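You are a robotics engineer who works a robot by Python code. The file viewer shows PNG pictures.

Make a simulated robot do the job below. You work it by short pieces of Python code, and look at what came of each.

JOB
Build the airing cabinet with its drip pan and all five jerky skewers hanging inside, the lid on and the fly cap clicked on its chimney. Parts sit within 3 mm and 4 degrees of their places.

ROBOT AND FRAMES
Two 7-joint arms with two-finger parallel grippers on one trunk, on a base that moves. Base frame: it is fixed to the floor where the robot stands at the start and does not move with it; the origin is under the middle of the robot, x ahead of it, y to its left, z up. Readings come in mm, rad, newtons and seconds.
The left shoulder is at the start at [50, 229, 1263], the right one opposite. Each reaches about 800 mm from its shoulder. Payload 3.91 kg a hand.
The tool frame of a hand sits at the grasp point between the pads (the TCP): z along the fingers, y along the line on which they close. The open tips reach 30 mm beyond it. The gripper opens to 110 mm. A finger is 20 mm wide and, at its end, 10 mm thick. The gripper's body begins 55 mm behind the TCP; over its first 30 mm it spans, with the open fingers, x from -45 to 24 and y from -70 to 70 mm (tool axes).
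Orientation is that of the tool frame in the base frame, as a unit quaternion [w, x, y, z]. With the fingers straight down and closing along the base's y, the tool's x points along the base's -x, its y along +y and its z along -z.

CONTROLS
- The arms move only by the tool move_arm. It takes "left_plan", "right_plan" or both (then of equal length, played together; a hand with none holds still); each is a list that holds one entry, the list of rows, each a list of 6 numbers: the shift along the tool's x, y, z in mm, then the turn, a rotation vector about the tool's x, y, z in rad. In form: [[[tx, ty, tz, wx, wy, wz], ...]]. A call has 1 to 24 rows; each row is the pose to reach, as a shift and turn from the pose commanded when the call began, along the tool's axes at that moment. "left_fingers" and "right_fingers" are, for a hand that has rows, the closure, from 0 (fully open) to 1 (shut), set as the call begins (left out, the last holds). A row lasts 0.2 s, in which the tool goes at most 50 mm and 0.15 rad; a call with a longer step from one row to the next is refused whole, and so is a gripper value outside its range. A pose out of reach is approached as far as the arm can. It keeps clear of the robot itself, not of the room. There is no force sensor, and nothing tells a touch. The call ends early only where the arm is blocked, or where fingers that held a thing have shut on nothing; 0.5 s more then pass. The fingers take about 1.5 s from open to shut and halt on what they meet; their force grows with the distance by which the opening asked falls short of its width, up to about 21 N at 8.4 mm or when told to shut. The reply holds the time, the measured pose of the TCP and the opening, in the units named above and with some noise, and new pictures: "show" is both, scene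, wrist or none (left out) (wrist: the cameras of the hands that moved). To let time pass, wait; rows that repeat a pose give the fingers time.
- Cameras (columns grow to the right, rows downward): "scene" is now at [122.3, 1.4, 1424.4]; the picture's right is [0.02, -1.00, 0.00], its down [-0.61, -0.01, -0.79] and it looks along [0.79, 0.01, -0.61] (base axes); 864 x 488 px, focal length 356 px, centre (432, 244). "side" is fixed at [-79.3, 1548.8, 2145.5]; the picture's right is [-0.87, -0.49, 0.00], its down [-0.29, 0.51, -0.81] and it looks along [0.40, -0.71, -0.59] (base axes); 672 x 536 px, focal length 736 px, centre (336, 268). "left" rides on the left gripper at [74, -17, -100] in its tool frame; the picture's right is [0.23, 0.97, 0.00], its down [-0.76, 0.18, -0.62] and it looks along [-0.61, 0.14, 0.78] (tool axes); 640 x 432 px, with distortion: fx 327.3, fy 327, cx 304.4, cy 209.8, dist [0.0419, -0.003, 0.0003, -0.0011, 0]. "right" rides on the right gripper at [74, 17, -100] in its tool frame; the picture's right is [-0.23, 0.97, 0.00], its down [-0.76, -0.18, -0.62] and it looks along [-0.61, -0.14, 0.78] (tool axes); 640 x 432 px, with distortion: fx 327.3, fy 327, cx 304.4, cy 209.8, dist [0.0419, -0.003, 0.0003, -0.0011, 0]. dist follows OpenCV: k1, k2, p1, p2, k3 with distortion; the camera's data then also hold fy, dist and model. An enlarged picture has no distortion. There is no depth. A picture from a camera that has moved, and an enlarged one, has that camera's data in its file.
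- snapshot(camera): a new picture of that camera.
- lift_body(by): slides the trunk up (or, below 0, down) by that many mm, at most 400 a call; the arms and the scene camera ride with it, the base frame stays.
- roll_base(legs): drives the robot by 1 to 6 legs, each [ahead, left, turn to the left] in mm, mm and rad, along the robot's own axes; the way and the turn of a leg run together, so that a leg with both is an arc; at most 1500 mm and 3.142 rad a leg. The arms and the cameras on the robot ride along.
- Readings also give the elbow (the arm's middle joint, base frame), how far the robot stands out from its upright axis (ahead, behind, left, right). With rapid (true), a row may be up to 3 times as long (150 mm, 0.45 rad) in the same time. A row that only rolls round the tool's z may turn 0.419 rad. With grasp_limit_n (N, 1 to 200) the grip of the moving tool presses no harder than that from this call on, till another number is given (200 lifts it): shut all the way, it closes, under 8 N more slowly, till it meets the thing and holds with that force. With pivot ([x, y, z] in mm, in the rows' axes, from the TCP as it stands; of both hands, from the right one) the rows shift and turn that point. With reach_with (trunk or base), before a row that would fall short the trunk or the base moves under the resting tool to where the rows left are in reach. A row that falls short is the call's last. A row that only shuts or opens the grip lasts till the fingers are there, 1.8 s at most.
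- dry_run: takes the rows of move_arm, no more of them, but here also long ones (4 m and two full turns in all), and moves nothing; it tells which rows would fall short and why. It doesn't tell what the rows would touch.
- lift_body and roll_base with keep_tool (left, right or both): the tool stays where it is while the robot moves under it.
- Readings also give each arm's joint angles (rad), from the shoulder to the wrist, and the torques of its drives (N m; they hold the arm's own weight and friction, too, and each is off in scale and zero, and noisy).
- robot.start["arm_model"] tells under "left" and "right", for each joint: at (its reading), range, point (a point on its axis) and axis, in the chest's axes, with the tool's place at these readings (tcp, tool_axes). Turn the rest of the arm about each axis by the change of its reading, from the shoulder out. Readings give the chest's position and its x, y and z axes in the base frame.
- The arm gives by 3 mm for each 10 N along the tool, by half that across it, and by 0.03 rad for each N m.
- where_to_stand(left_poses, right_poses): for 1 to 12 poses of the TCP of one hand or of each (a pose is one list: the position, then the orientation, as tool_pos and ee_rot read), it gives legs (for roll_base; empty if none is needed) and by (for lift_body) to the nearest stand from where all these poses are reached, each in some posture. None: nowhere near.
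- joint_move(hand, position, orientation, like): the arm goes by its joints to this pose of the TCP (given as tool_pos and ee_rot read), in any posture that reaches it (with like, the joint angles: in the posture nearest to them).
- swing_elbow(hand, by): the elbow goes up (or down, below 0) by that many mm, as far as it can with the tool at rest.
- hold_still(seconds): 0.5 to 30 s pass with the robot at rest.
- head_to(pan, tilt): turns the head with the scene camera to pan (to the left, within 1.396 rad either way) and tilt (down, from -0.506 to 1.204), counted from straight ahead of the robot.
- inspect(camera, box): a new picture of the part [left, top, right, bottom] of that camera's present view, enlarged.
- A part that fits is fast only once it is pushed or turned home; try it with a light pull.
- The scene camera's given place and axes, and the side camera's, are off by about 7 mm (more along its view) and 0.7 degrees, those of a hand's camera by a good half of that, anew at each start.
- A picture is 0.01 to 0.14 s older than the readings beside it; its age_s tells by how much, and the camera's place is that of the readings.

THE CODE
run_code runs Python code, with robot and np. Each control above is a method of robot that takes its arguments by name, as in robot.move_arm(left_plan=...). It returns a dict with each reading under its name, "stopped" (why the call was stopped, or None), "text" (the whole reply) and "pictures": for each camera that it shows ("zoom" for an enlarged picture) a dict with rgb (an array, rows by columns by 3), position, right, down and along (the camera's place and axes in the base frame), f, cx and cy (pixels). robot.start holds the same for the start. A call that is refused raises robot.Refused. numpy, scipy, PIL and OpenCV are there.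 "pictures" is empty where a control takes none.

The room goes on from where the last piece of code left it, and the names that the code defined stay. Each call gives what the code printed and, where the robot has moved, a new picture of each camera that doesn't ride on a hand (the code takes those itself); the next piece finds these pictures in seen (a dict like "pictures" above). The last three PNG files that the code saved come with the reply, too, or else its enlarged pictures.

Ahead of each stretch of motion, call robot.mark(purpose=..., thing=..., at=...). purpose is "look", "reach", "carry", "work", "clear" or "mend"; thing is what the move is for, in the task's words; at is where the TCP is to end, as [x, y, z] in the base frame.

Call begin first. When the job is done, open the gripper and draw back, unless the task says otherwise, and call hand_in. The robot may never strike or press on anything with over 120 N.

Request:
begin()

```text
The code runs in /workdir/runs/start0.
t: 0.0
left_tool_pos: [459.4, 272.1, 1181.4]
left_ee_rot: [0.0, -0.001, 1.0, -0.001]
left_finger_gap: 110.0
left_joint angles: [1.789, 0.949, -1.518, 1.731, -1.407, 1.777, -2.339]
left_joint torques: [11.09, -0.5, 5.36, -0.79, 0.07, 0.07, -0.01]
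left_elbow: [239.5, 467.1, 1305.3]
right_tool_pos: [411.6, -67.0, 1126.5]
right_ee_rot: [0.0, 0.001, 1.0, 0.001]
right_finger_gap: 109.9
right_joint angles: [2.3, 0.288, -2.262, 1.852, -0.929, 1.052, -2.004]
right_joint torques: [12.0, -0.12, 4.94, -3.43, -0.06, 0.18, -0.01]
right_elbow: [280.6, -303.8, 1455.9]
trunk travel left (down, up): [-483.0, 20.0]
robot x, y, heading: [-0.2, 1.5, -0.003]
stands out: [508.0, 295.0, 533.0, 368.0]
chest position: [-0.9, -0.3, 1263.0]
chest axes: [[1.0, 0.0, 0.0], [0.0, 1.0, 0.0], [0.0, 0.0, 1.0]]
head pan, tilt: [0.016, 0.658]
at 0 s; pictures: scene, side
```

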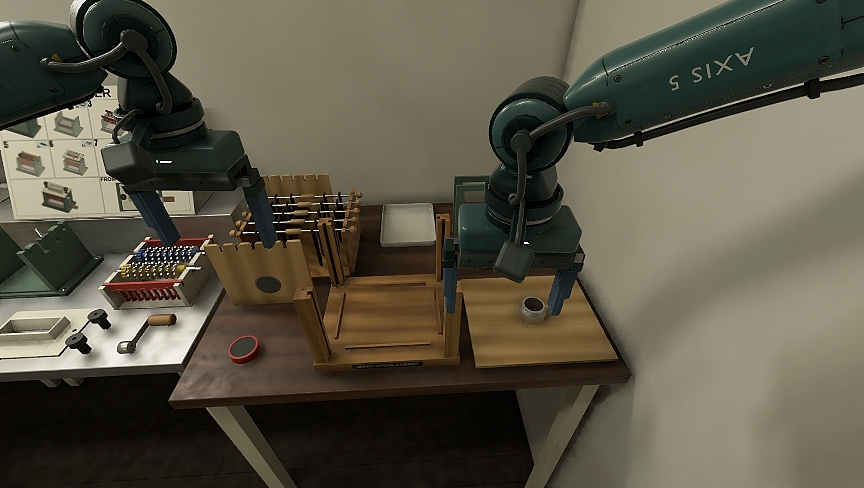

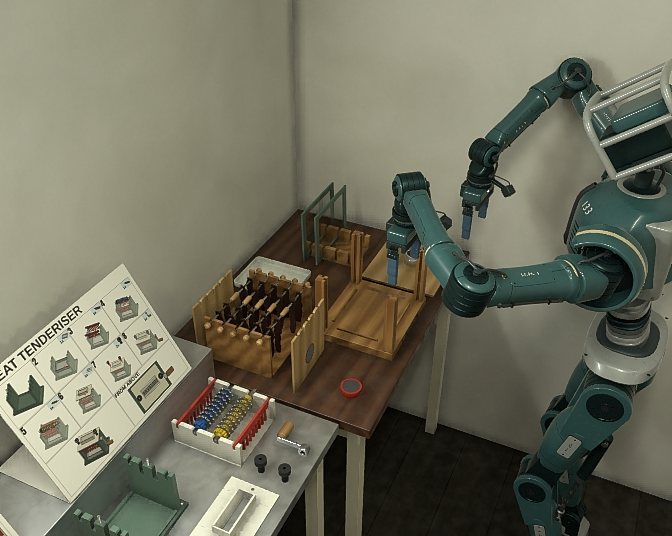

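```python
import json
print(robot.start.keys())
print(robot.start['arm_model'])
for k,v in robot.start['pictures'].items(): print(k,{a:b for a,b in v.items() if a!='rgb'})
from PIL import Image
def zoom(cam,box,name):
    r=robot.inspect(camera=cam,box=box)
    p=r['pictures']['zoom']
    Image.fromarray(p['rgb']).save(name+'.png')
    print(name,p['rgb'].shape,{a:b for a,b in p.items() if a!='rgb'})
    return p
z1=zoom('side',[180,220,350,400],'z1')
z2=zoom('side',[290,170,460,370],'z2')
z3=zoom('scene',[190,160,410,380],'z3')
```

```text
dict_keys(['stopped', 'text', 't', 'left_tool_pos', 'left_ee_rot', 'left_finger_gap', 'left_joint angles', 'left_joint torques', 'left_elbow', 'right_tool_pos', 'right_ee_rot', 'right_finger_gap', 'right_joint angles', 'right_joint torques', 'right_elbow', 'trunk travel left (down, up)', 'robot x, y, heading', 'stands out', 'chest position', 'chest axes', 'head pan, tilt', 'pictures', 'arm_model'])
{'left': {'at': [1.78844, 0.94946, -1.51774, 1.73084, -1.40639, 1.77605, -2.33857], 'range': [[-1.15192, 2.96706], [-0.40143, 2.56563], [-2.56563, 2.56563], [0.03491, 2.51327], [-2.86234, 2.86234], [-2.00713, 2.00713], [-3.00197, 3.00197]], 'point': [[50.0, 164.6, 0.0], [50.0, 229.0, 0.0], [102.9, 304.6, 11.7], [241.8, 469.4, 43.5], [320.9, 416.1, 66.3], [459.8, 272.6, 108.0], [459.8, 272.6, 53.0]], 'axis': [[0.0, -1.0, 0.0], [-0.216, 0.0, 0.9764], [-0.5684, -0.8131, -0.1257], [0.2578, -0.0309, -0.9657], [-0.6808, 0.7034, -0.2043], [0.7185, 0.6955, 0.0], [-0.0004, 0.0004, 1.0]], 'slides': [False, False, False, False, False, False, False], 'tcp': [459.8, 272.6, -82.0], 'tool_axes': [[-1.0, -0.0013, -0.0004], [-0.0013, 1.0, -0.0004], [0.0004, -0.0004, -1.0]]}, 'right': {'at': [2.29947, 0.28815, -2.26177, 1.85145, -0.92852, 1.05208, -2.00381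], 'range': [[-1.15192, 2.96706], [-0.40143, 2.56563], [-2.56563, 2.56563], [0.03491, 2.51327], [-2.86234, 2.86234], [-2.00713, 2.00713], [-3.00197, 3.00197]], 'point': [[50.0, -164.6, 0.0], [50.0, -229.0, 0.0], [116.5, -255.4, 59.4], [283.5, -302.3, 191.3], [335.7, -228.0, 154.4], [410.5, -67.1, 53.7], [410.6, -67.0, -1.3]], 'axis': [[0.0, -1.0, 0.0], [0.6659, 0.0, -0.7461], [0.7153, -0.2842, 0.6384], [-0.3781, 0.611, 0.6955], [0.3666, 0.7887, -0.4935], [-0.9072, 0.4208, -0.0014], [0.0023, 0.0018, -1.0]], 'slides': [False, False, False, False, False, False, False], 'tcp': [410.9, -66.7, -136.3], 'tool_axes': [[-1.0, 0.0013, -0.0023], [0.0013, 1.0, 0.0018], [0.0023, 0.0018, -1.0]]}}
scene {'position': array([1.2230e+02, 1.4000e+00, 1.4244e+03]), 'right': array([ 0.0156, -0.9999,  0.    ]), 'down': array([-0.6117, -0.0095, -0.791 ]), 'along': array([ 0.7909,  0.0123, -0.6118]), 'f': 356.2, 'cx': 432.0, 'cy': 244.0, 'age_s': 0.023}
right {'position': array([ 337.1,  -49.2, 1227.5]), 'right': array([0.2287, 0.9734, 0.0024]), 'down': array([ 0.7597, -0.1801,  0.6248]), 'along': array([ 0.6087, -0.141 , -0.7808]), 'f': 327.3, 'cx': 304.4, 'cy': 209.8, 'fy': 327.0, 'dist': array([ 0.0419, -0.003 ,  0.0003, -0.0011,  0.    ]), 'model': 'radial', 'age_s': 0.053}
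left {'position': array([ 385. ,  254.5, 1281.1]), 'right': array([-0.228 ,  0.9736, -0.002 ]), 'down': array([0.7603, 0.1793, 0.6242]), 'along': array([ 0.6082,  0.1408, -0.7812]), 'f': 327.3, 'cx': 304.4, 'cy': 209.8, 'fy': 327.0, 'dist': array([ 0.0419, -0.003 ,  0.0003, -0.0011,  0.    ]), 'model': 'radial', 'age_s': 0.025}
side {'position': array([ -79.3, 1548.8, 2145.5]), 'right': array([-0.8706, -0.492 ,  0.    ]), 'down': array([-0.288 ,  0.5097, -0.8107]), 'along': array([ 0.3989, -0.7058, -0.5854]), 'f': 736.3, 'cx': 336.0, 'cy': 268.0, 'age_s': 0.049}
z1 (536, 672, 3) {'position': array([ -79.3, 1548.8, 2145.5]), 'right': array([-0.8706, -0.492 ,  0.    ]), 'down': array([-0.288 ,  0.5097, -0.8107]), 'along': array([ 0.3989, -0.7058, -0.5854]), 'f': 2192.6, 'cx': 547.4, 'cy': 142.9, 'age_s': 0.049}
z2 (536, 672, 3) {'position': array([ -79.3, 1548.8, 2145.5]), 'right': array([-0.8706, -0.492 ,  0.    ]), 'down': array([-0.288 ,  0.5097, -0.8107]), 'along': array([ 0.3989, -0.7058, -0.5854]), 'f': 1973.3, 'cx': 231.5, 'cy': 262.6, 'age_s': 0.049}
z3 (488, 864, 3) {'position': array([1.2230e+02, 1.4000e+00, 1.4244e+03]), 'right': array([ 0.0156, -0.9999,  0.    ]), 'down': array([-0.6117, -0.0095, -0.791 ]), 'along': array([ 0.7909,  0.0123, -0.6118]), 'f': 790.1, 'cx': 724.8, 'cy': 186.3, 'age_s': 0.023}
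at 0 s; pictures: z1.png, z2.png, z3.png
```

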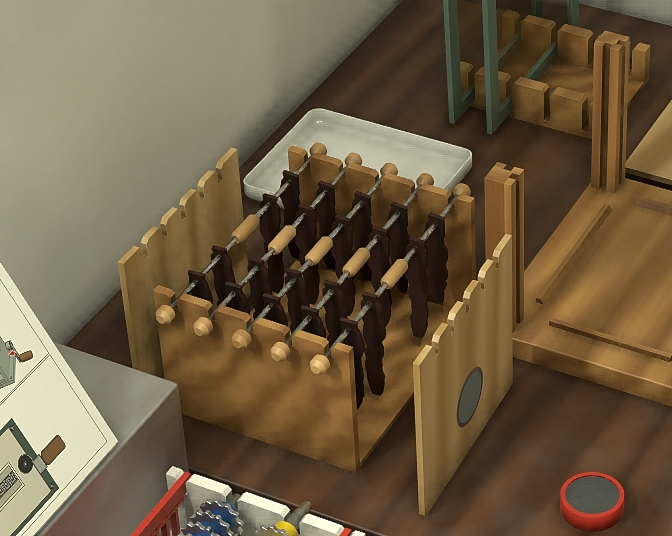

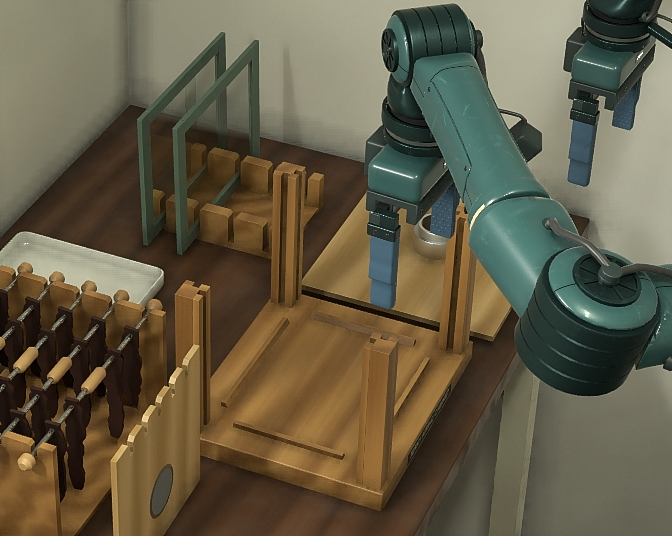

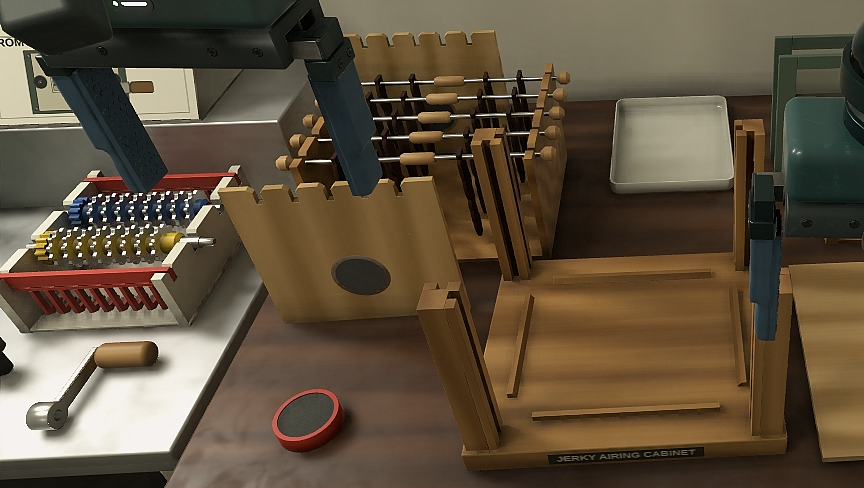

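```python
def snap(cam,name=None):
    r=robot.snapshot(camera=cam)
    p=r['pictures'][cam]
    if name: Image.fromarray(p['rgb']).save(name+'.png')
    return p
L0=snap('left','L0'); R0=snap('right','R0')
z4=zoom('scene',[290,200,470,380],'z4')
```

```text
z4 (488, 864, 3) {'position': array([1.2230e+02, 1.4000e+00, 1.4244e+03]), 'right': array([ 0.0156, -0.9999,  0.    ]), 'down': array([-0.6117, -0.0095, -0.791 ]), 'along': array([ 0.7909,  0.0123, -0.6118]), 'f': 965.7, 'cx': 573.0, 'cy': 119.3, 'age_s': 0.023}
at 0 s; pictures: L0.png, R0.png, z4.png
```

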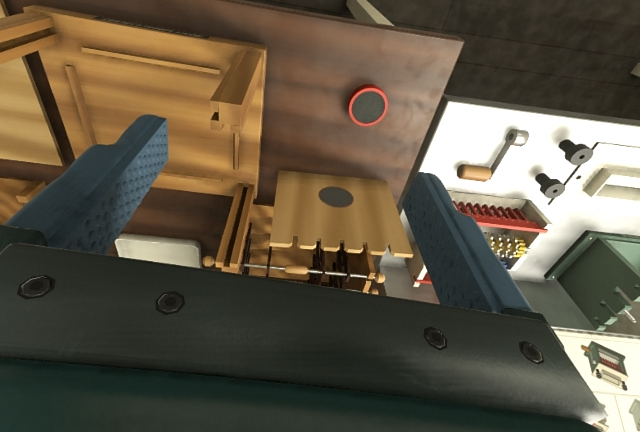

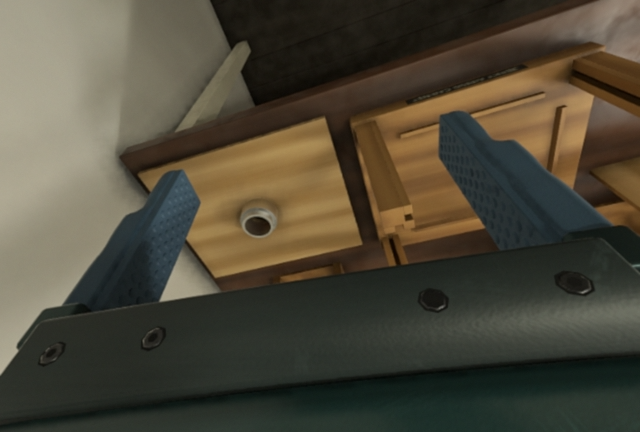

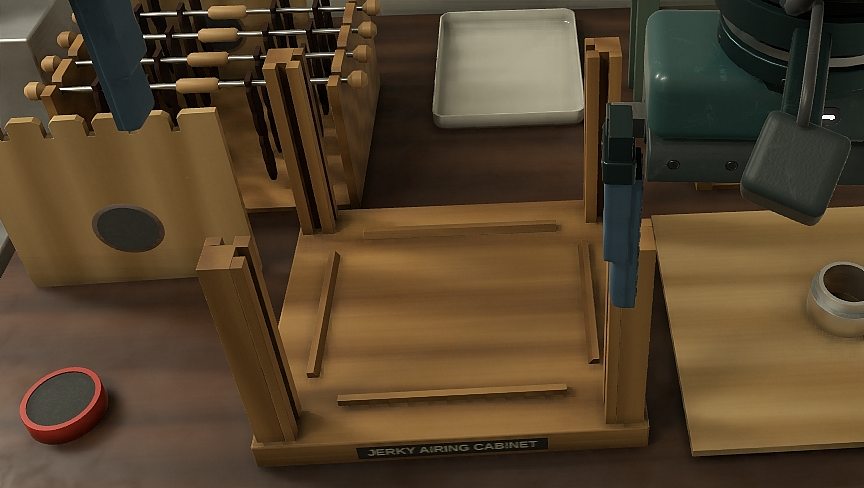

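```python
def zoom(cam,box,name):
    r=robot.inspect(camera=cam,box=box)
    p=r['pictures']['zoom']
    Image.fromarray(p['rgb']).save(name+'.png')
    Z[name]=p
    return p
Z=dict(z1=z1,z2=z2,z3=z3,z4=z4,L0=L0,R0=R0)
zoom('side',[285,175,397,275],'s1')
zoom('side',[320,270,432,370],'s2')
zoom('side',[190,245,312,345],'s3')
```

```text
at 0 s; pictures: s1.png, s2.png, s3.png
```

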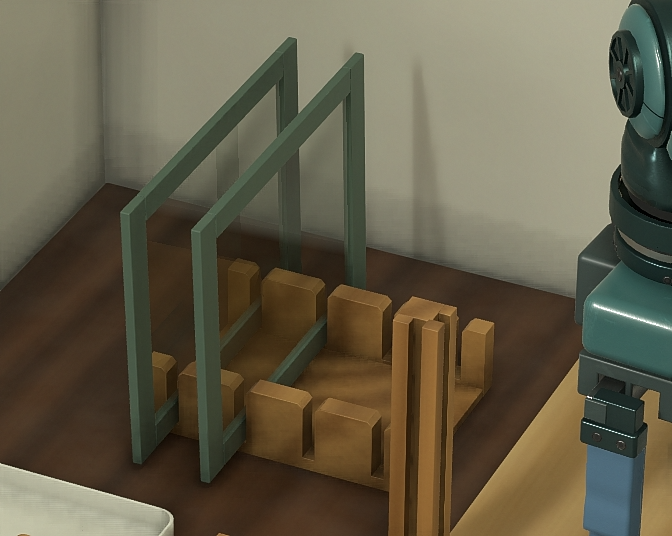

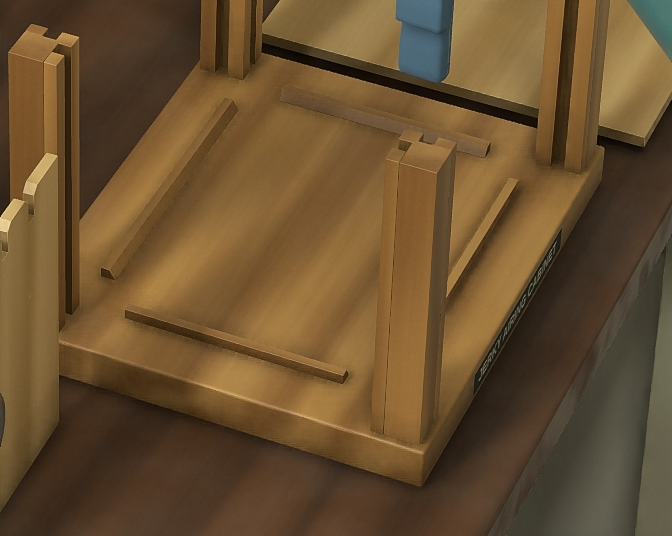

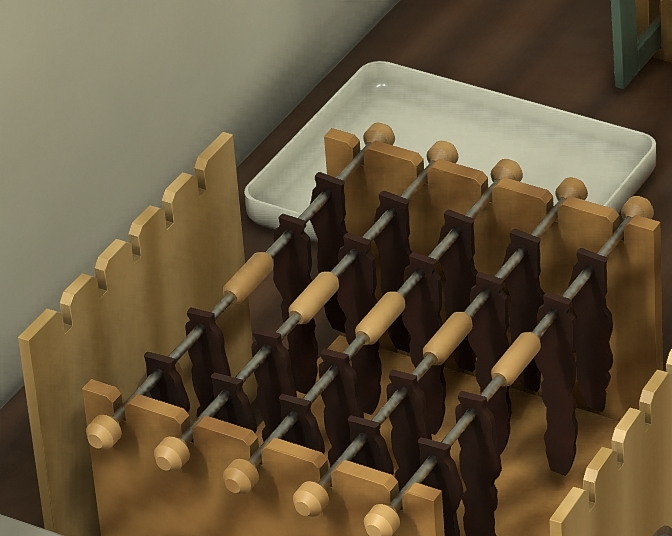

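```python
zoom('scene',[225,165,375,255],'c1')
zoom('scene',[370,165,520,255],'c2')
zoom('scene',[450,270,630,380],'c3')
```

```text
at 0 s; pictures: c1.png, c2.png, c3.png
```

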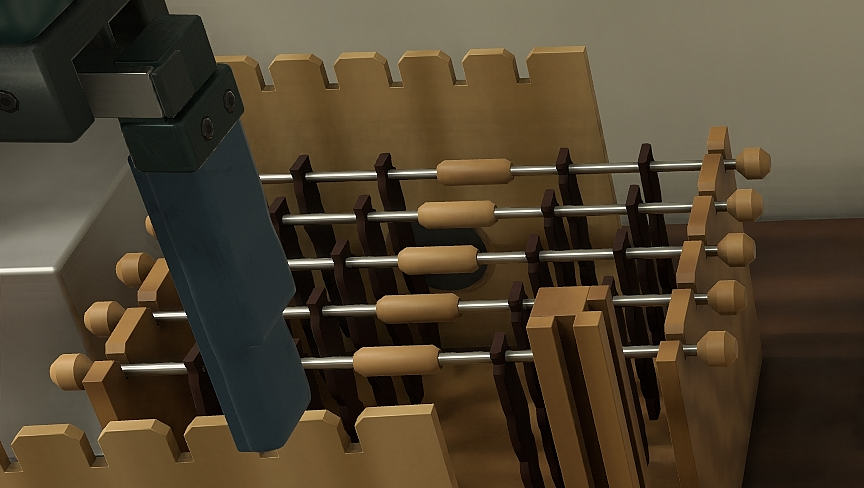

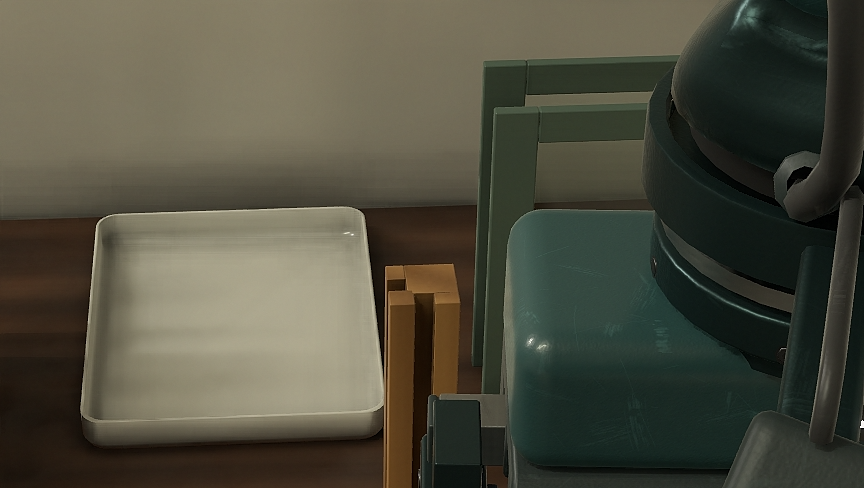

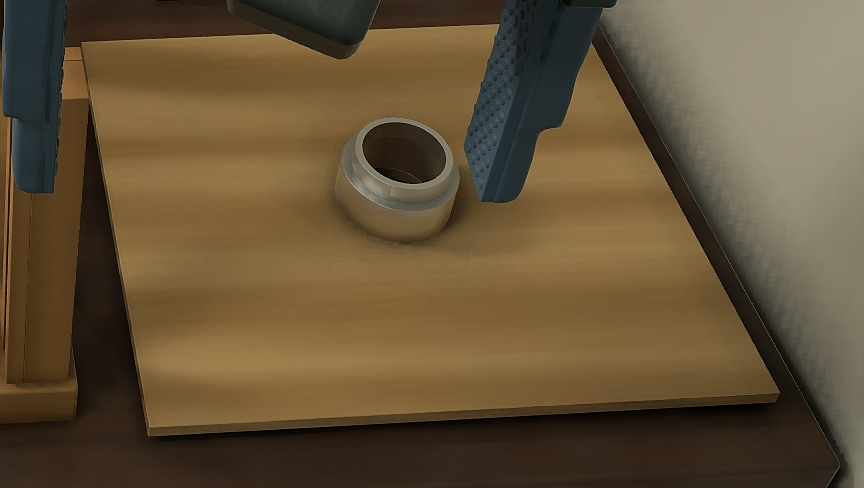

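```python
import cv2
from scipy.spatial.transform import Rotation as Rot
np.set_printoptions(precision=1,suppress=True,linewidth=160)
def ray(p,uv):
    fy=p.get('fy',p['f'])
    if p.get('dist') is not None:
        K=np.array([[p['f'],0,p['cx']],[0,fy,p['cy']],[0,0,1]])
        x,y=cv2.undistortPoints(np.array([[uv]],float),K,np.array(p['dist'])).ravel()
    else:
        x=(uv[0]-p['cx'])/p['f']; y=(uv[1]-p['cy'])/fy
    d=p['right']*x+p['down']*y+p['along']
    return np.array(p['position'],float),d/np.linalg.norm(d)
def proj(p,X):
    X=np.atleast_2d(np.array(X,float))-p['position']
    x=X@p['right']/(X@p['along']); y=X@p['down']/(X@p['along'])
    if p.get('dist') is not None:
        k1,k2,p1,p2,k3=p['dist']; r2=x*x+y*y; s=1+k1*r2+k2*r2**2+k3*r2**3
        x,y=x*s+2*p1*x*y+p2*(r2+2*x*x), y*s+p1*(r2+2*y*y)+2*p2*x*y
    return np.stack([x*p['f']+p['cx'],y*p.get('fy',p['f'])+p['cy']],1)
def tri(*obs):
    A=np.zeros((3,3));b=np.zeros(3);rs=[]
    for n,uv in obs:
        o,d=ray(Z[n] if isinstance(n,str) else n,uv);M=np.eye(3)-np.outer(d,d);A+=M;b+=M@o;rs.append((o,M))
    X=np.linalg.solve(A,b)
    return X,np.array([np.linalg.norm(M@(X-o)) for o,M in rs])
def onz(n,uv,z):
    o,d=ray(Z[n] if isinstance(n,str) else n,uv);return o+d*(z-o[2])/d[2]
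print('base FL top',tri(('z4',(251,443)),('s2',(422,453))))
print('base FL bot',tri(('z4',(257,466)),('s2',(421,486))))
print('base FR top',tri(('z4',(649,425)),('s2',(604,149))))
print('post FL top outer',tri(('z4',(196,270)),('s2',(436,170))))
print('post BL top outer',tri(('c1',(540,288)),('s2',(9,53))))
print('post BR top outer',tri(('c2',(454,264)),('s1',(415,297))))
print('wall1 top R',tri(('c1',(433,404)),('s2',(57,155))))
print('wall1 top L',tri(('z3',(219,191)),('z1',(420,364))))
print('wall1 bot L',tri(('z3',(285,323)),('z1',(424,515))))
print('wall2 top R',tri(('c1',(585,47)),('s3',(232,135))))
print('screen1 top L',tri(('c2',(494,113)),('s1',(204,234))))
print('screen2 top L',tri(('c2',(484,66)),('s1',(132,214))))
print('cap',tri(('z4',(62,398)),('z1',(592,493)),('L0',(368,106))))
print('chimney',tri(('c3',(404,151)),('R0',(258,226))))
print('lid FL',tri(('c3',(148,429)),('s2',(645,140)),('R0',(326,116))))
print('sk1',tri(('c1',(397,360)),('s3',(516,359))))
print('sk5',tri(('c1',(475,172)),('s3',(248,278))))
```

```text
base FL top (array([502.8, 230.4, 836.9]), array([7.1, 7.1]))
base FL bot (array([501.4, 230.1, 814. ]), array([5.7, 5.7]))
base FR top (array([526.7, -44.9, 828.9]), array([7.5, 7.5]))
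post FL top outer (array([ 503.9,  227. , 1009.5]), array([5.5, 5.5]))
post BL top outer (array([ 724.8,  243.8, 1011.8]), array([9.1, 9.1]))
post BR top outer (array([ 746.6,  -21.2, 1009.8]), array([10.4, 10.4]))
wall1 top R (array([680.3, 276.1, 989.1]), array([9.7, 9.7]))
wall1 top L (array([658.2, 457.7, 989.6]), array([8., 8.]))
wall1 bot L (array([660.6, 458.6, 818.6]), array([6.8, 6.8]))
wall2 top R (array([959. , 289. , 991.6]), array([11.9, 11.9]))
screen1 top L (array([889.3, -41.8, 996.5]), array([12.1, 12.1]))
screen2 top L (array([933.8, -38.8, 997.2]), array([11.8, 11.8]))
cap (array([539.3, 379.9, 832.6]), array([8.3, 3.4, 5.5]))
chimney (array([ 634.7, -195.3,  868.4]), array([7.9, 7.9]))
lid FL (array([509.2, -66.9, 825.3]), array([10.7,  5.1,  7.2]))
sk1 (array([767.8, 327.7, 946.7]), array([8.8, 8.8]))
sk5 (array([917.6, 338.9, 948.1]), array([10.2, 10.2]))
at 0 s; pictures: none, as the robot has not moved
```

```python
import time
SZ={'scene':(864,488),'side':(672,536),'left':(640,432),'right':(640,432)}
def mosaic(cam,box,name,s=6):
    W,H=SZ[cam]; w=W/s; h=H/s
    l,t,r,b=box
    nx=max(1,int(np.ceil((r-l)/(w-2)))); ny=max(1,int(np.ceil((b-t)/(h-2))))
    tiles=[]
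    for y in (np.linspace(t,b-h,ny) if ny>1 else [min(max((t+b-h)/2,0),H-h)]):
        for x in (np.linspace(l,r-w,nx) if nx>1 else [min(max((l+r-w)/2,0),W-w)]):
            rr=robot.inspect(camera=cam,box=[float(x),float(y),float(x+w),float(y+h)])
            tiles.append(rr['pictures']['zoom'])
    f=tiles[0]['f']
    x0=min(-p['cx']/p['f'] for p in tiles); x1=max((W-p['cx'])/p['f'] for p in tiles)
    y0=min(-p['cy']/p['f'] for p in tiles); y1=max((H-p['cy'])/p['f'] for p in tiles)
    cx=-x0*f; cy=-y0*f; MW=int((x1-x0)*f); MH=int((y1-y0)*f)
    acc=np.zeros((MH,MW,3),np.float32); wt=np.zeros((MH,MW),np.float32)
    for p in tiles:
        k=f/p['f']; M=np.array([[k,0,cx-k*p['cx']],[0,k,cy-k*p['cy']]])
        acc+=cv2.warpAffine(p['rgb'].astype(np.float32),M,(MW,MH)); wt+=cv2.warpAffine(np.ones((H,W),np.float32),M,(MW,MH))
    out={k:np.mean([p[k] for p in tiles],0) for k in ('position','right','down','along')}
    out.update(f=f,cx=cx,cy=cy,rgb=(acc/np.maximum(wt,1e-3)[...,None]).clip(0,255).astype(np.uint8),cam=cam)
    Z[name]=out
    print(name,out['rgb'].shape,len(tiles),f,cx,cy)
    return out
t0=time.time()
mosaic('scene',[120,165,640,415],'MS')
mosaic('side',[180,175,510,445],'MD')
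print(time.time()-t0)
r=robot.inspect(camera='left',box=[100,50,207,122]); print(r['text']); print(r.keys())
def crop(n,box,name,k=1,grid=50,pts=None,gain=1.0):
    p=Z[n] if isinstance(n,str) else n
    l,t,r,b=[int(v) for v in box]
    l=max(l,0);t=max(t,0)
    im=(p['rgb'][t:b,l:r].astype(float)*gain).clip(0,255).astype(np.uint8)
    if k!=1: im=cv2.resize(im,None,fx=k,fy=k,interpolation=cv2.INTER_CUBIC if k>1 else cv2.INTER_AREA)
    im=np.ascontiguousarray(im)
    if grid:
        for x in range((l//grid+1)*grid,r,grid):
            X=int((x-l+.5)*k);cv2.line(im,(X,0),(X,6),(255,255,0));cv2.putText(im,str(x),(X-14,17),0,0.35,(255,255,0))
        for y in range((t//grid+1)*grid,b,grid):
            Y=int((y-t+.5)*k);cv2.line(im,(0,Y),(6,Y),(255,255,0));cv2.putText(im,str(y),(8,Y+4),0,0.35,(255,255,0))
    if pts is not None:
        for u,v in pts: cv2.circle(im,(int(((u-l+.5)*k-.5)*16),int(((v-t+.5)*k-.5)*16)),40,(255,0,255),1,cv2.LINE_AA,4)
    if name: Image.fromarray(im).save(name+'.png')
    return im
crop('MS',[0,0,4000,2000],'a',0.5,200); crop('MD',[0,0,4000,2000],'b',0.6,200)
```

```text
MS (1500, 3120, 3) 16 2137.2 1872.2892811987824 474.1000000000001
MD (1620, 1980, 3) 12 4417.9 936.2993793322156 558.1
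35.20425629615784
6.08 times; it has an f, cx and cy of its own
dict_keys(['stopped', 'text', '6.08 times; it has an f, cx and cy of its own', 'pictures'])
at 0 s; pictures: a.png, b.png
```

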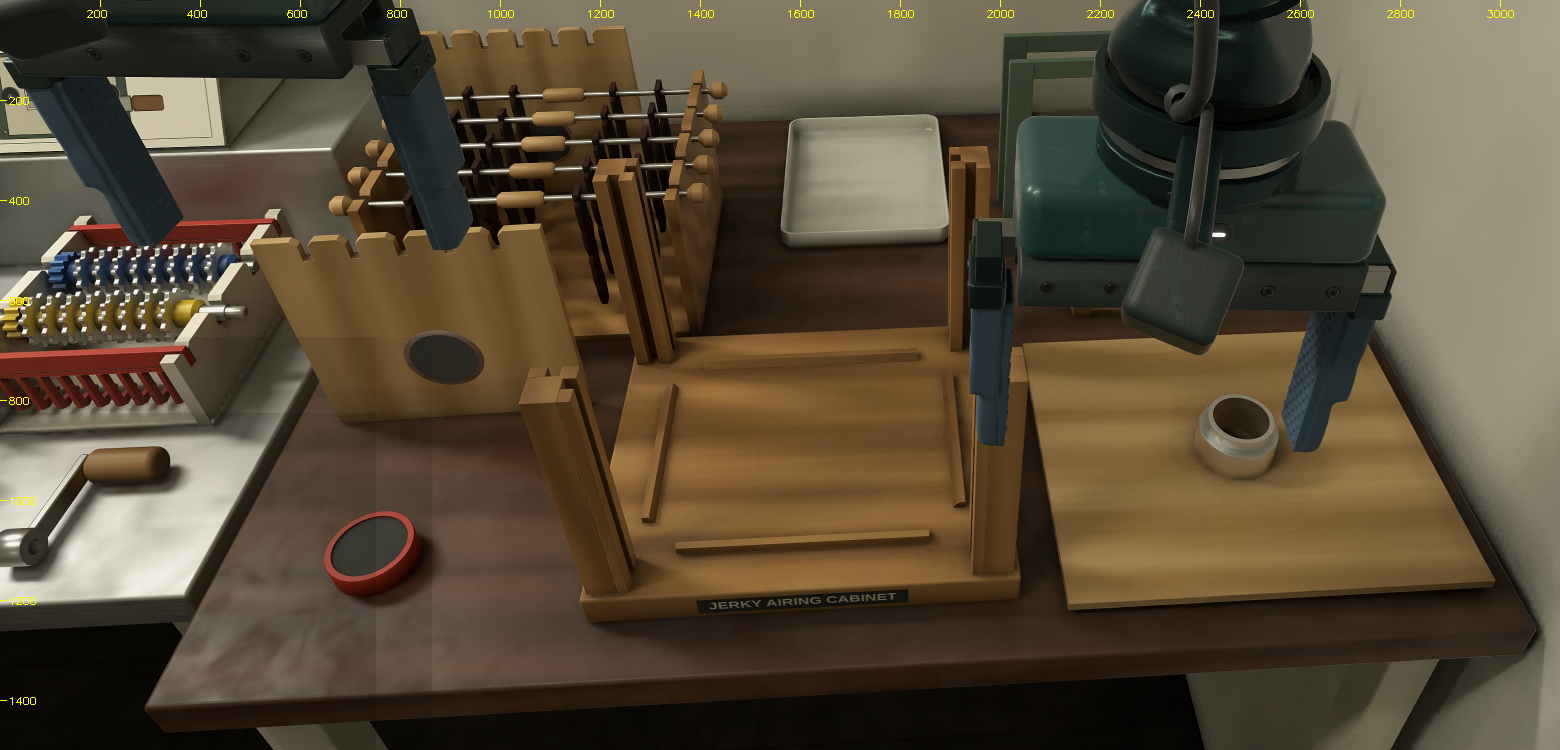

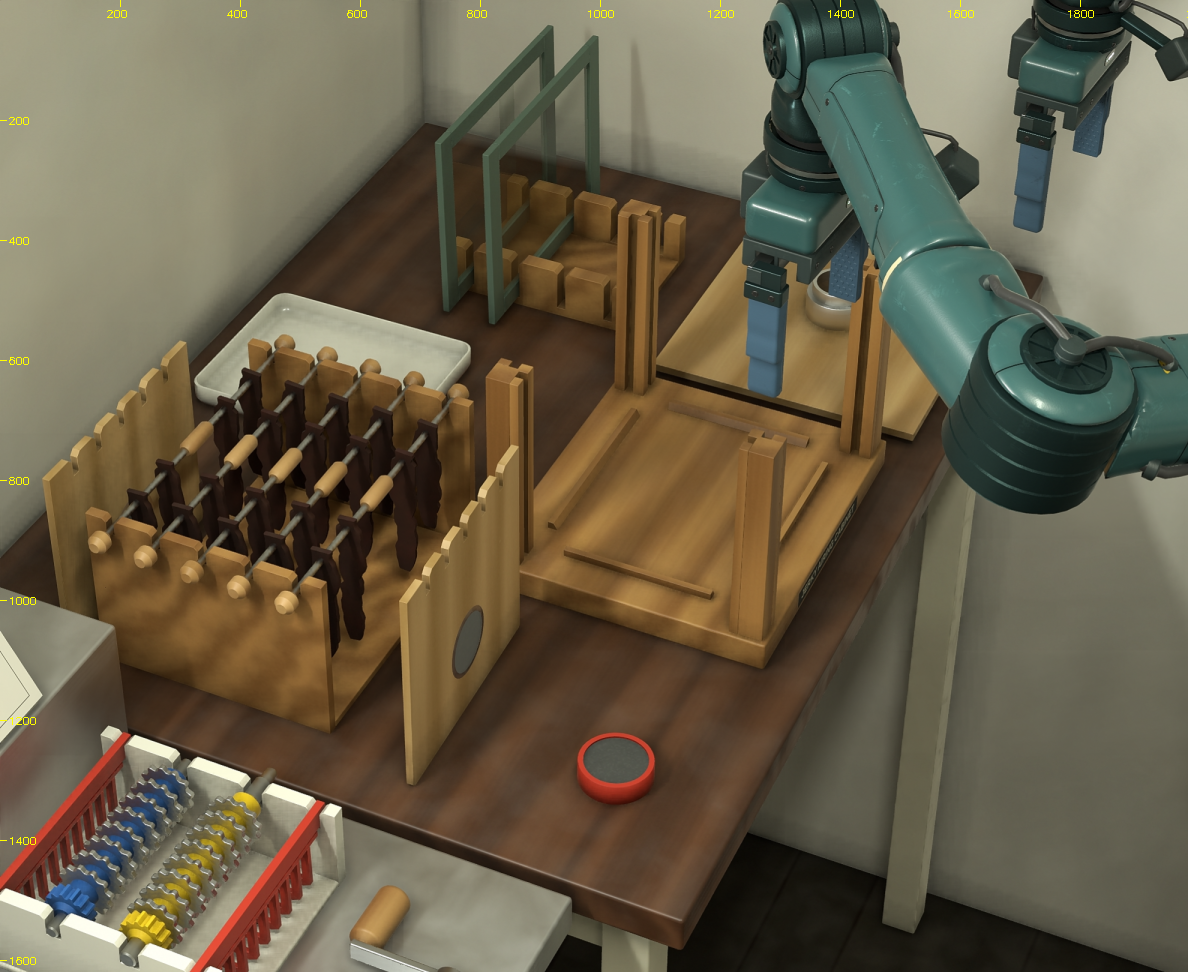

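```python
mosaic('left',[0,0,480,300],'ML',s=3)
mosaic('right',[110,30,640,300],'MR',s=3)
crop('ML',[0,0,4000,2000],'a',1,100); crop('MR',[0,0,4000,2000],'b',1,100)
```

```text
ML (906, 1441, 3) 9 1000.6 909.5357401448109 634.7458505596451
MR (814, 1579, 3) 6 996.7 584.2412008072654 543.4258732081566
at 0 s; pictures: a.png, b.png
```

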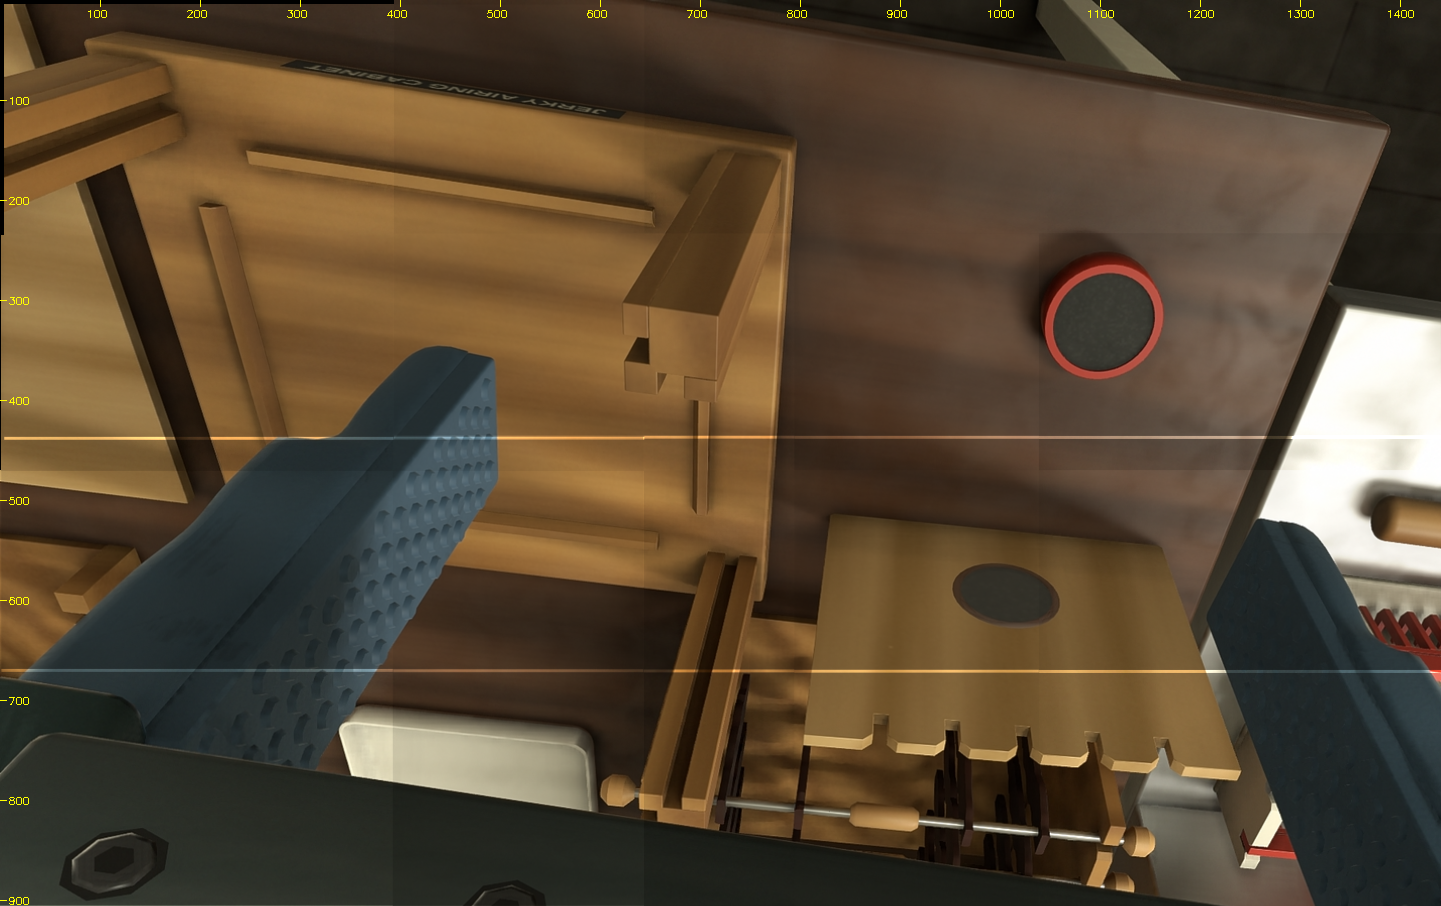

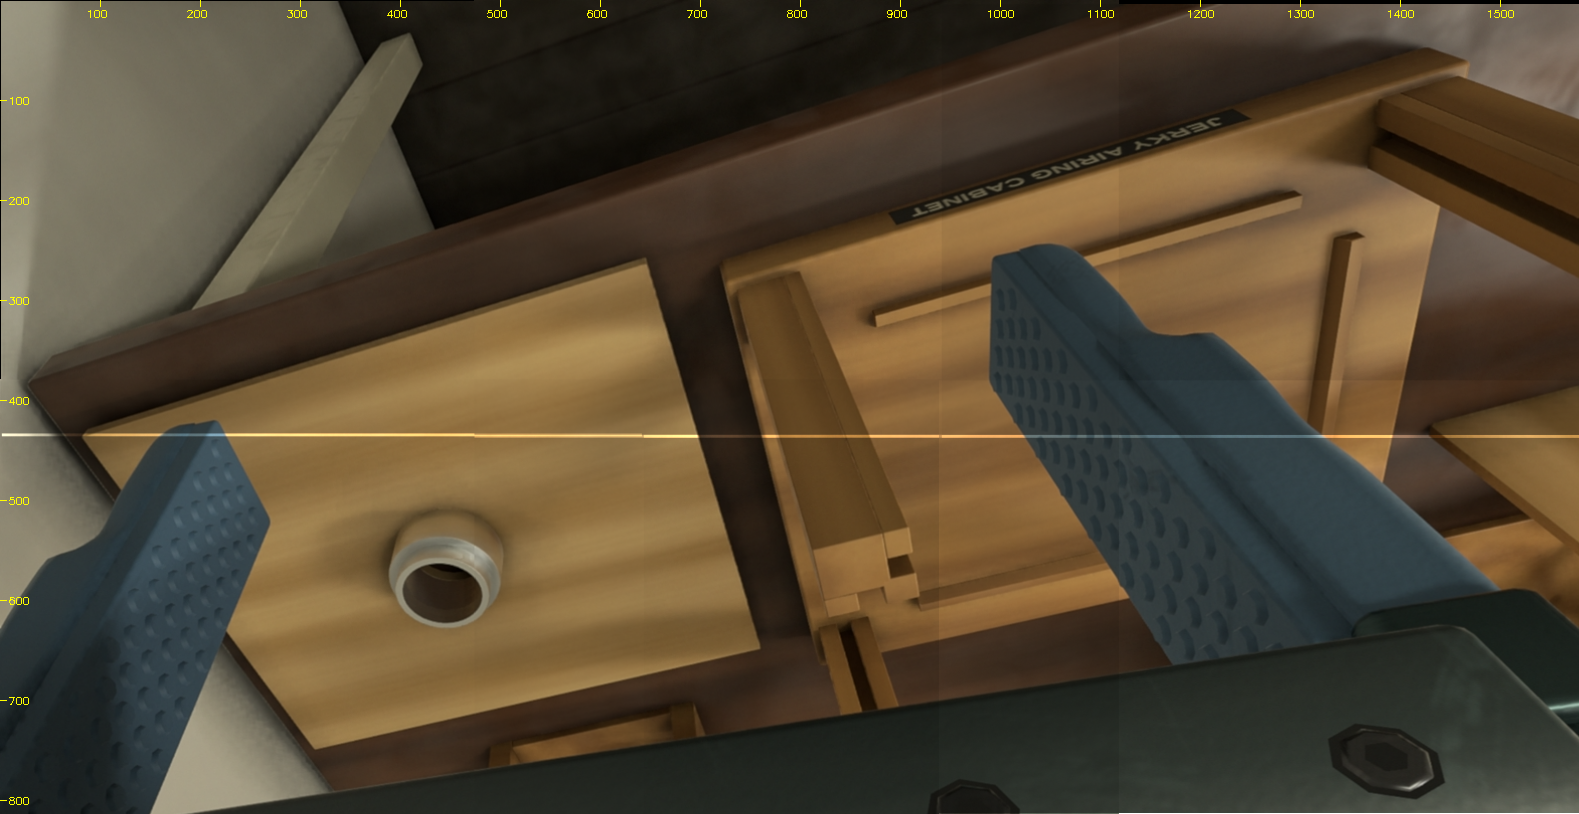

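```python
def mosaic(cam,box,name,s=6):
    W,H=SZ[cam]; w=W/s; h=H/s
    l,t,r,b=box
    l=max(l,0);t=max(t,0);r=min(r,W);b=min(b,H)
    nx=max(1,int(np.ceil((r-l-3)/(w-3)))); ny=max(1,int(np.ceil((b-t-3)/(h-3))))
    tiles=[]
    for y in (np.linspace(t,b-h,ny) if ny>1 else [min(max((t+b-h)/2,0),H-h)]):
        for x in (np.linspace(l,r-w,nx) if nx>1 else [min(max((l+r-w)/2,0),W-w)]):
            rr=robot.inspect(camera=cam,box=[float(x),float(y),float(x+w),float(y+h)])
            tiles.append(rr['pictures']['zoom'])
    f=tiles[0]['f']
    x0=min(-p['cx']/p['f'] for p in tiles); x1=max((p['rgb'].shape[1]-p['cx'])/p['f'] for p in tiles)
    y0=min(-p['cy']/p['f'] for p in tiles); y1=max((p['rgb'].shape[0]-p['cy'])/p['f'] for p in tiles)
    cx=-x0*f; cy=-y0*f; MW=int(round((x1-x0)*f)); MH=int(round((y1-y0)*f))
    acc=np.zeros((MH,MW,3),np.float32); wt=np.zeros((MH,MW),np.float32)
    for p in tiles:
        hh,ww=p['rgb'].shape[:2]
        wv=np.outer(np.minimum(np.arange(hh)+1,hh-np.arange(hh)),np.minimum(np.arange(ww)+1,ww-np.arange(ww))).astype(np.float32)
        k=f/p['f']; M=np.array([[k,0,cx-k*p['cx']],[0,k,cy-k*p['cy']]])
        acc+=cv2.warpAffine(p['rgb'].astype(np.float32)*wv[...,None],M,(MW,MH)); wt+=cv2.warpAffine(wv,M,(MW,MH))
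    out={k:np.mean([p[k] for p in tiles],0) for k in ('position','right','down','along')}
    out.update(f=f,cx=cx,cy=cy,rgb=(acc/np.maximum(wt,1e-3)[...,None]).clip(0,255).astype(np.uint8),cam=cam)
    Z[name]=out
    return out
mosaic('left',[0,0,480,300],'ML',s=3)
mosaic('right',[110,30,640,300],'MR',s=3)
p=zoom('left',[175,80,282,152],'lp'); print(p['rgb'].shape,{a:b for a,b in p.items() if a!='rgb'})
crop('lp',[160,80,440,360],'a',3,20,gain=1.3)
ims=[crop('MS',[1020,700,1200,840],None,3,20,gain=1.3),crop('MS',[1150,280,1330,420],None,3,20,gain=1.3),crop('MS',[1850,260,2030,400],None,3,20,gain=1.3)]
ims2=[crop('MD',[1180,680,1360,820],None,3,20,gain=1.3),crop('MD',[760,560,940,700],None,3,20,gain=1.3),crop('MD',[980,300,1160,440],None,3,20,gain=1.3)]
Image.fromarray(np.vstack([np.hstack(ims),np.hstack(ims2)])).save('b.png')
```

```text
(435, 640, 3) {'position': array([ 385. ,  254.5, 1281.1]), 'right': array([-0.2,  1. , -0. ]), 'down': array([0.8, 0.2, 0.6]), 'along': array([ 0.6,  0.1, -0.8]), 'f': 1976.5, 'cx': 774.1, 'cy': 780.5, 'age_s': 0.025}
at 0 s; pictures: lp.png, a.png, b.png
```

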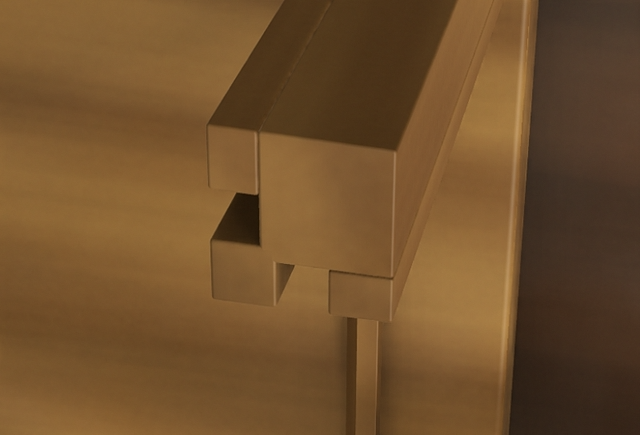

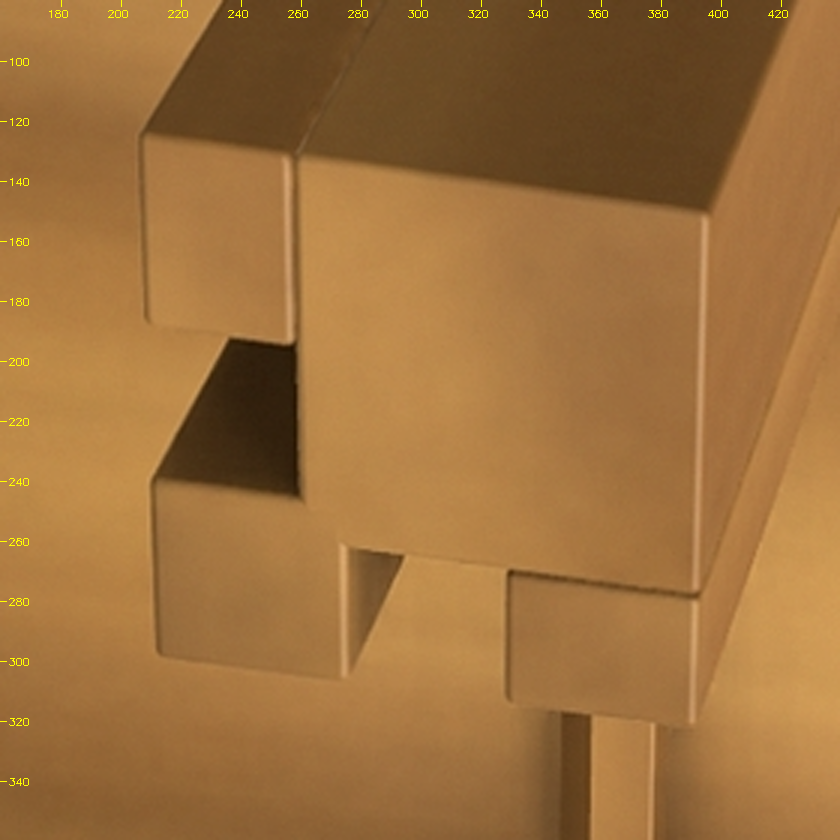

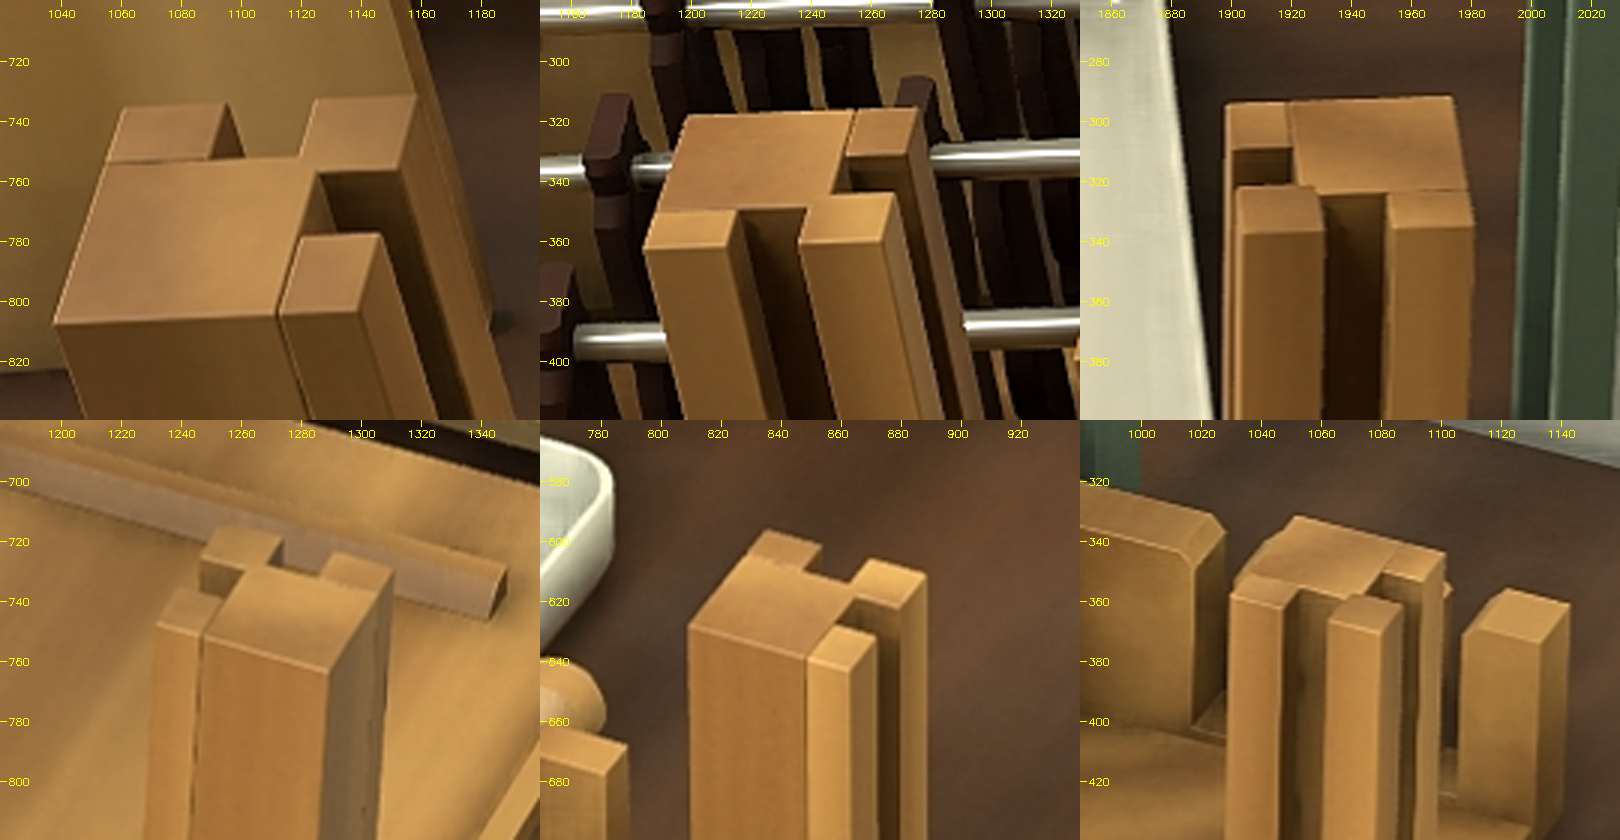

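```python
def sheet(items,name,h=40,k=4,cols=5,grid=20,gain=1.3,mark=False):
    ims=[]
    for it in items:
        n,uv=it[0],it[1]; lab=it[2] if len(it)>2 else ''
        p=Z[n]; u,v=int(round(uv[0])),int(round(uv[1]))
        H,W=p['rgb'].shape[:2]
        l=min(max(u-h,0),W-2*h); t=min(max(v-h,0),H-2*h)
        im=crop(n,[l,t,l+2*h,t+2*h],None,k,grid,pts=[uv] if mark else None,gain=gain)
        cv2.putText(im,n+' '+lab,(40,im.shape[0]-6),0,0.45,(0,255,255))
        im[-1,:]=255;im[:,-1]=255
        ims.append(im)
    while len(ims)%cols: ims.append(np.zeros_like(ims[0]))
    Image.fromarray(np.vstack([np.hstack(ims[i:i+cols]) for i in range(0,len(ims),cols)])).save(name+'.png')
sheet([('MS',(502,484),'w1TL'),('MS',(1084,452),'w1TR'),('MS',(684,843),'w1BL'),('MS',(1250,54),'w2TR'),('MS',(2018,122),'s1TL'),
('MD',(675,1003),'w1TL'),('MD',(858,746),'w1TR'),('MD',(688,1305),'w1BL'),('MD',(305,572),'w2TR'),('MD',(813,260),'s1TL'),
('ML',(1240,774),'w1TL'),('ML',(805,740),'w1TR'),('ML',(1160,546),'w1BL'),('ML',(831,515),'w1BR'),('MD',(866,1040),'w1BR'),
('MS',(2008,74),'s2TL'),('MD',(735,240),'s2TL'),('MR',(1430,428),'w1BR'),('ML',(675,810),'BLtop'),('MS',(2035,730),'FRtop')],'a')
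sheet([('MS',(2138,1212),'lidFL'),('MS',(2986,1166),'lidFR'),('MS',(2047,688),'lidBL'),('MD',(1521,728),'lidFL'),('MD',(1097,600),'lidBL'),
('MR',(646,262),'lidFL'),('MR',(84,434),'lidFR'),('MR',(759,648),'lidBL'),('MR',(315,748),'lidBR'),('ML',(190,502),'lidBL'),
('MR',(840,560),'FRtop'),('MR',(890,560),'FRtop'),('MR',(850,600),'FRtop'),('MR',(895,590),'FRtop'),('MR',(1230,118),'labL'),
('MR',(893,218),'labR'),('MS',(1396,1212),'labL'),('MS',(1816,1190),'labR'),('ML',(288,65),'labR'),('ML',(622,116),'labL')],'b')
ims=[crop('MS',[220,370,380,510],None,2.5,20,gain=1.8),crop('MS',[810,380,970,520],None,2.5,20,gain=1.8),crop('MS',[1900,770,2060,910],None,2.5,20,gain=1.8),crop('MS',[2530,780,2690,920],None,2.5,20,gain=1.8)]
ims2=[crop('MD',[1200,550,1360,690],None,2.5,20,gain=1.5),crop('MD',[1330,390,1490,530],None,2.5,20,gain=1.5),crop('MD',[1640,270,1800,410],None,2.5,20,gain=1.5),crop('MD',[1730,150,1890,290],None,2.5,20,gain=1.5)]
ims3=[crop('ML',[1150,490,1310,630],None,2.5,20,gain=1.5),crop('ML',[390,345,550,485],None,2.5,20,gain=1.5),crop('MR',[950,245,1110,385],None,2.5,20,gain=1.5),crop('MR',[140,400,300,540],None,2.5,20,gain=1.5)]
Image.fromarray(np.vstack([np.hstack(ims),np.hstack(ims2),np.hstack(ims3)])).save('c.png')
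```

```text
at 0 s; pictures: a.png, b.png, c.png
```

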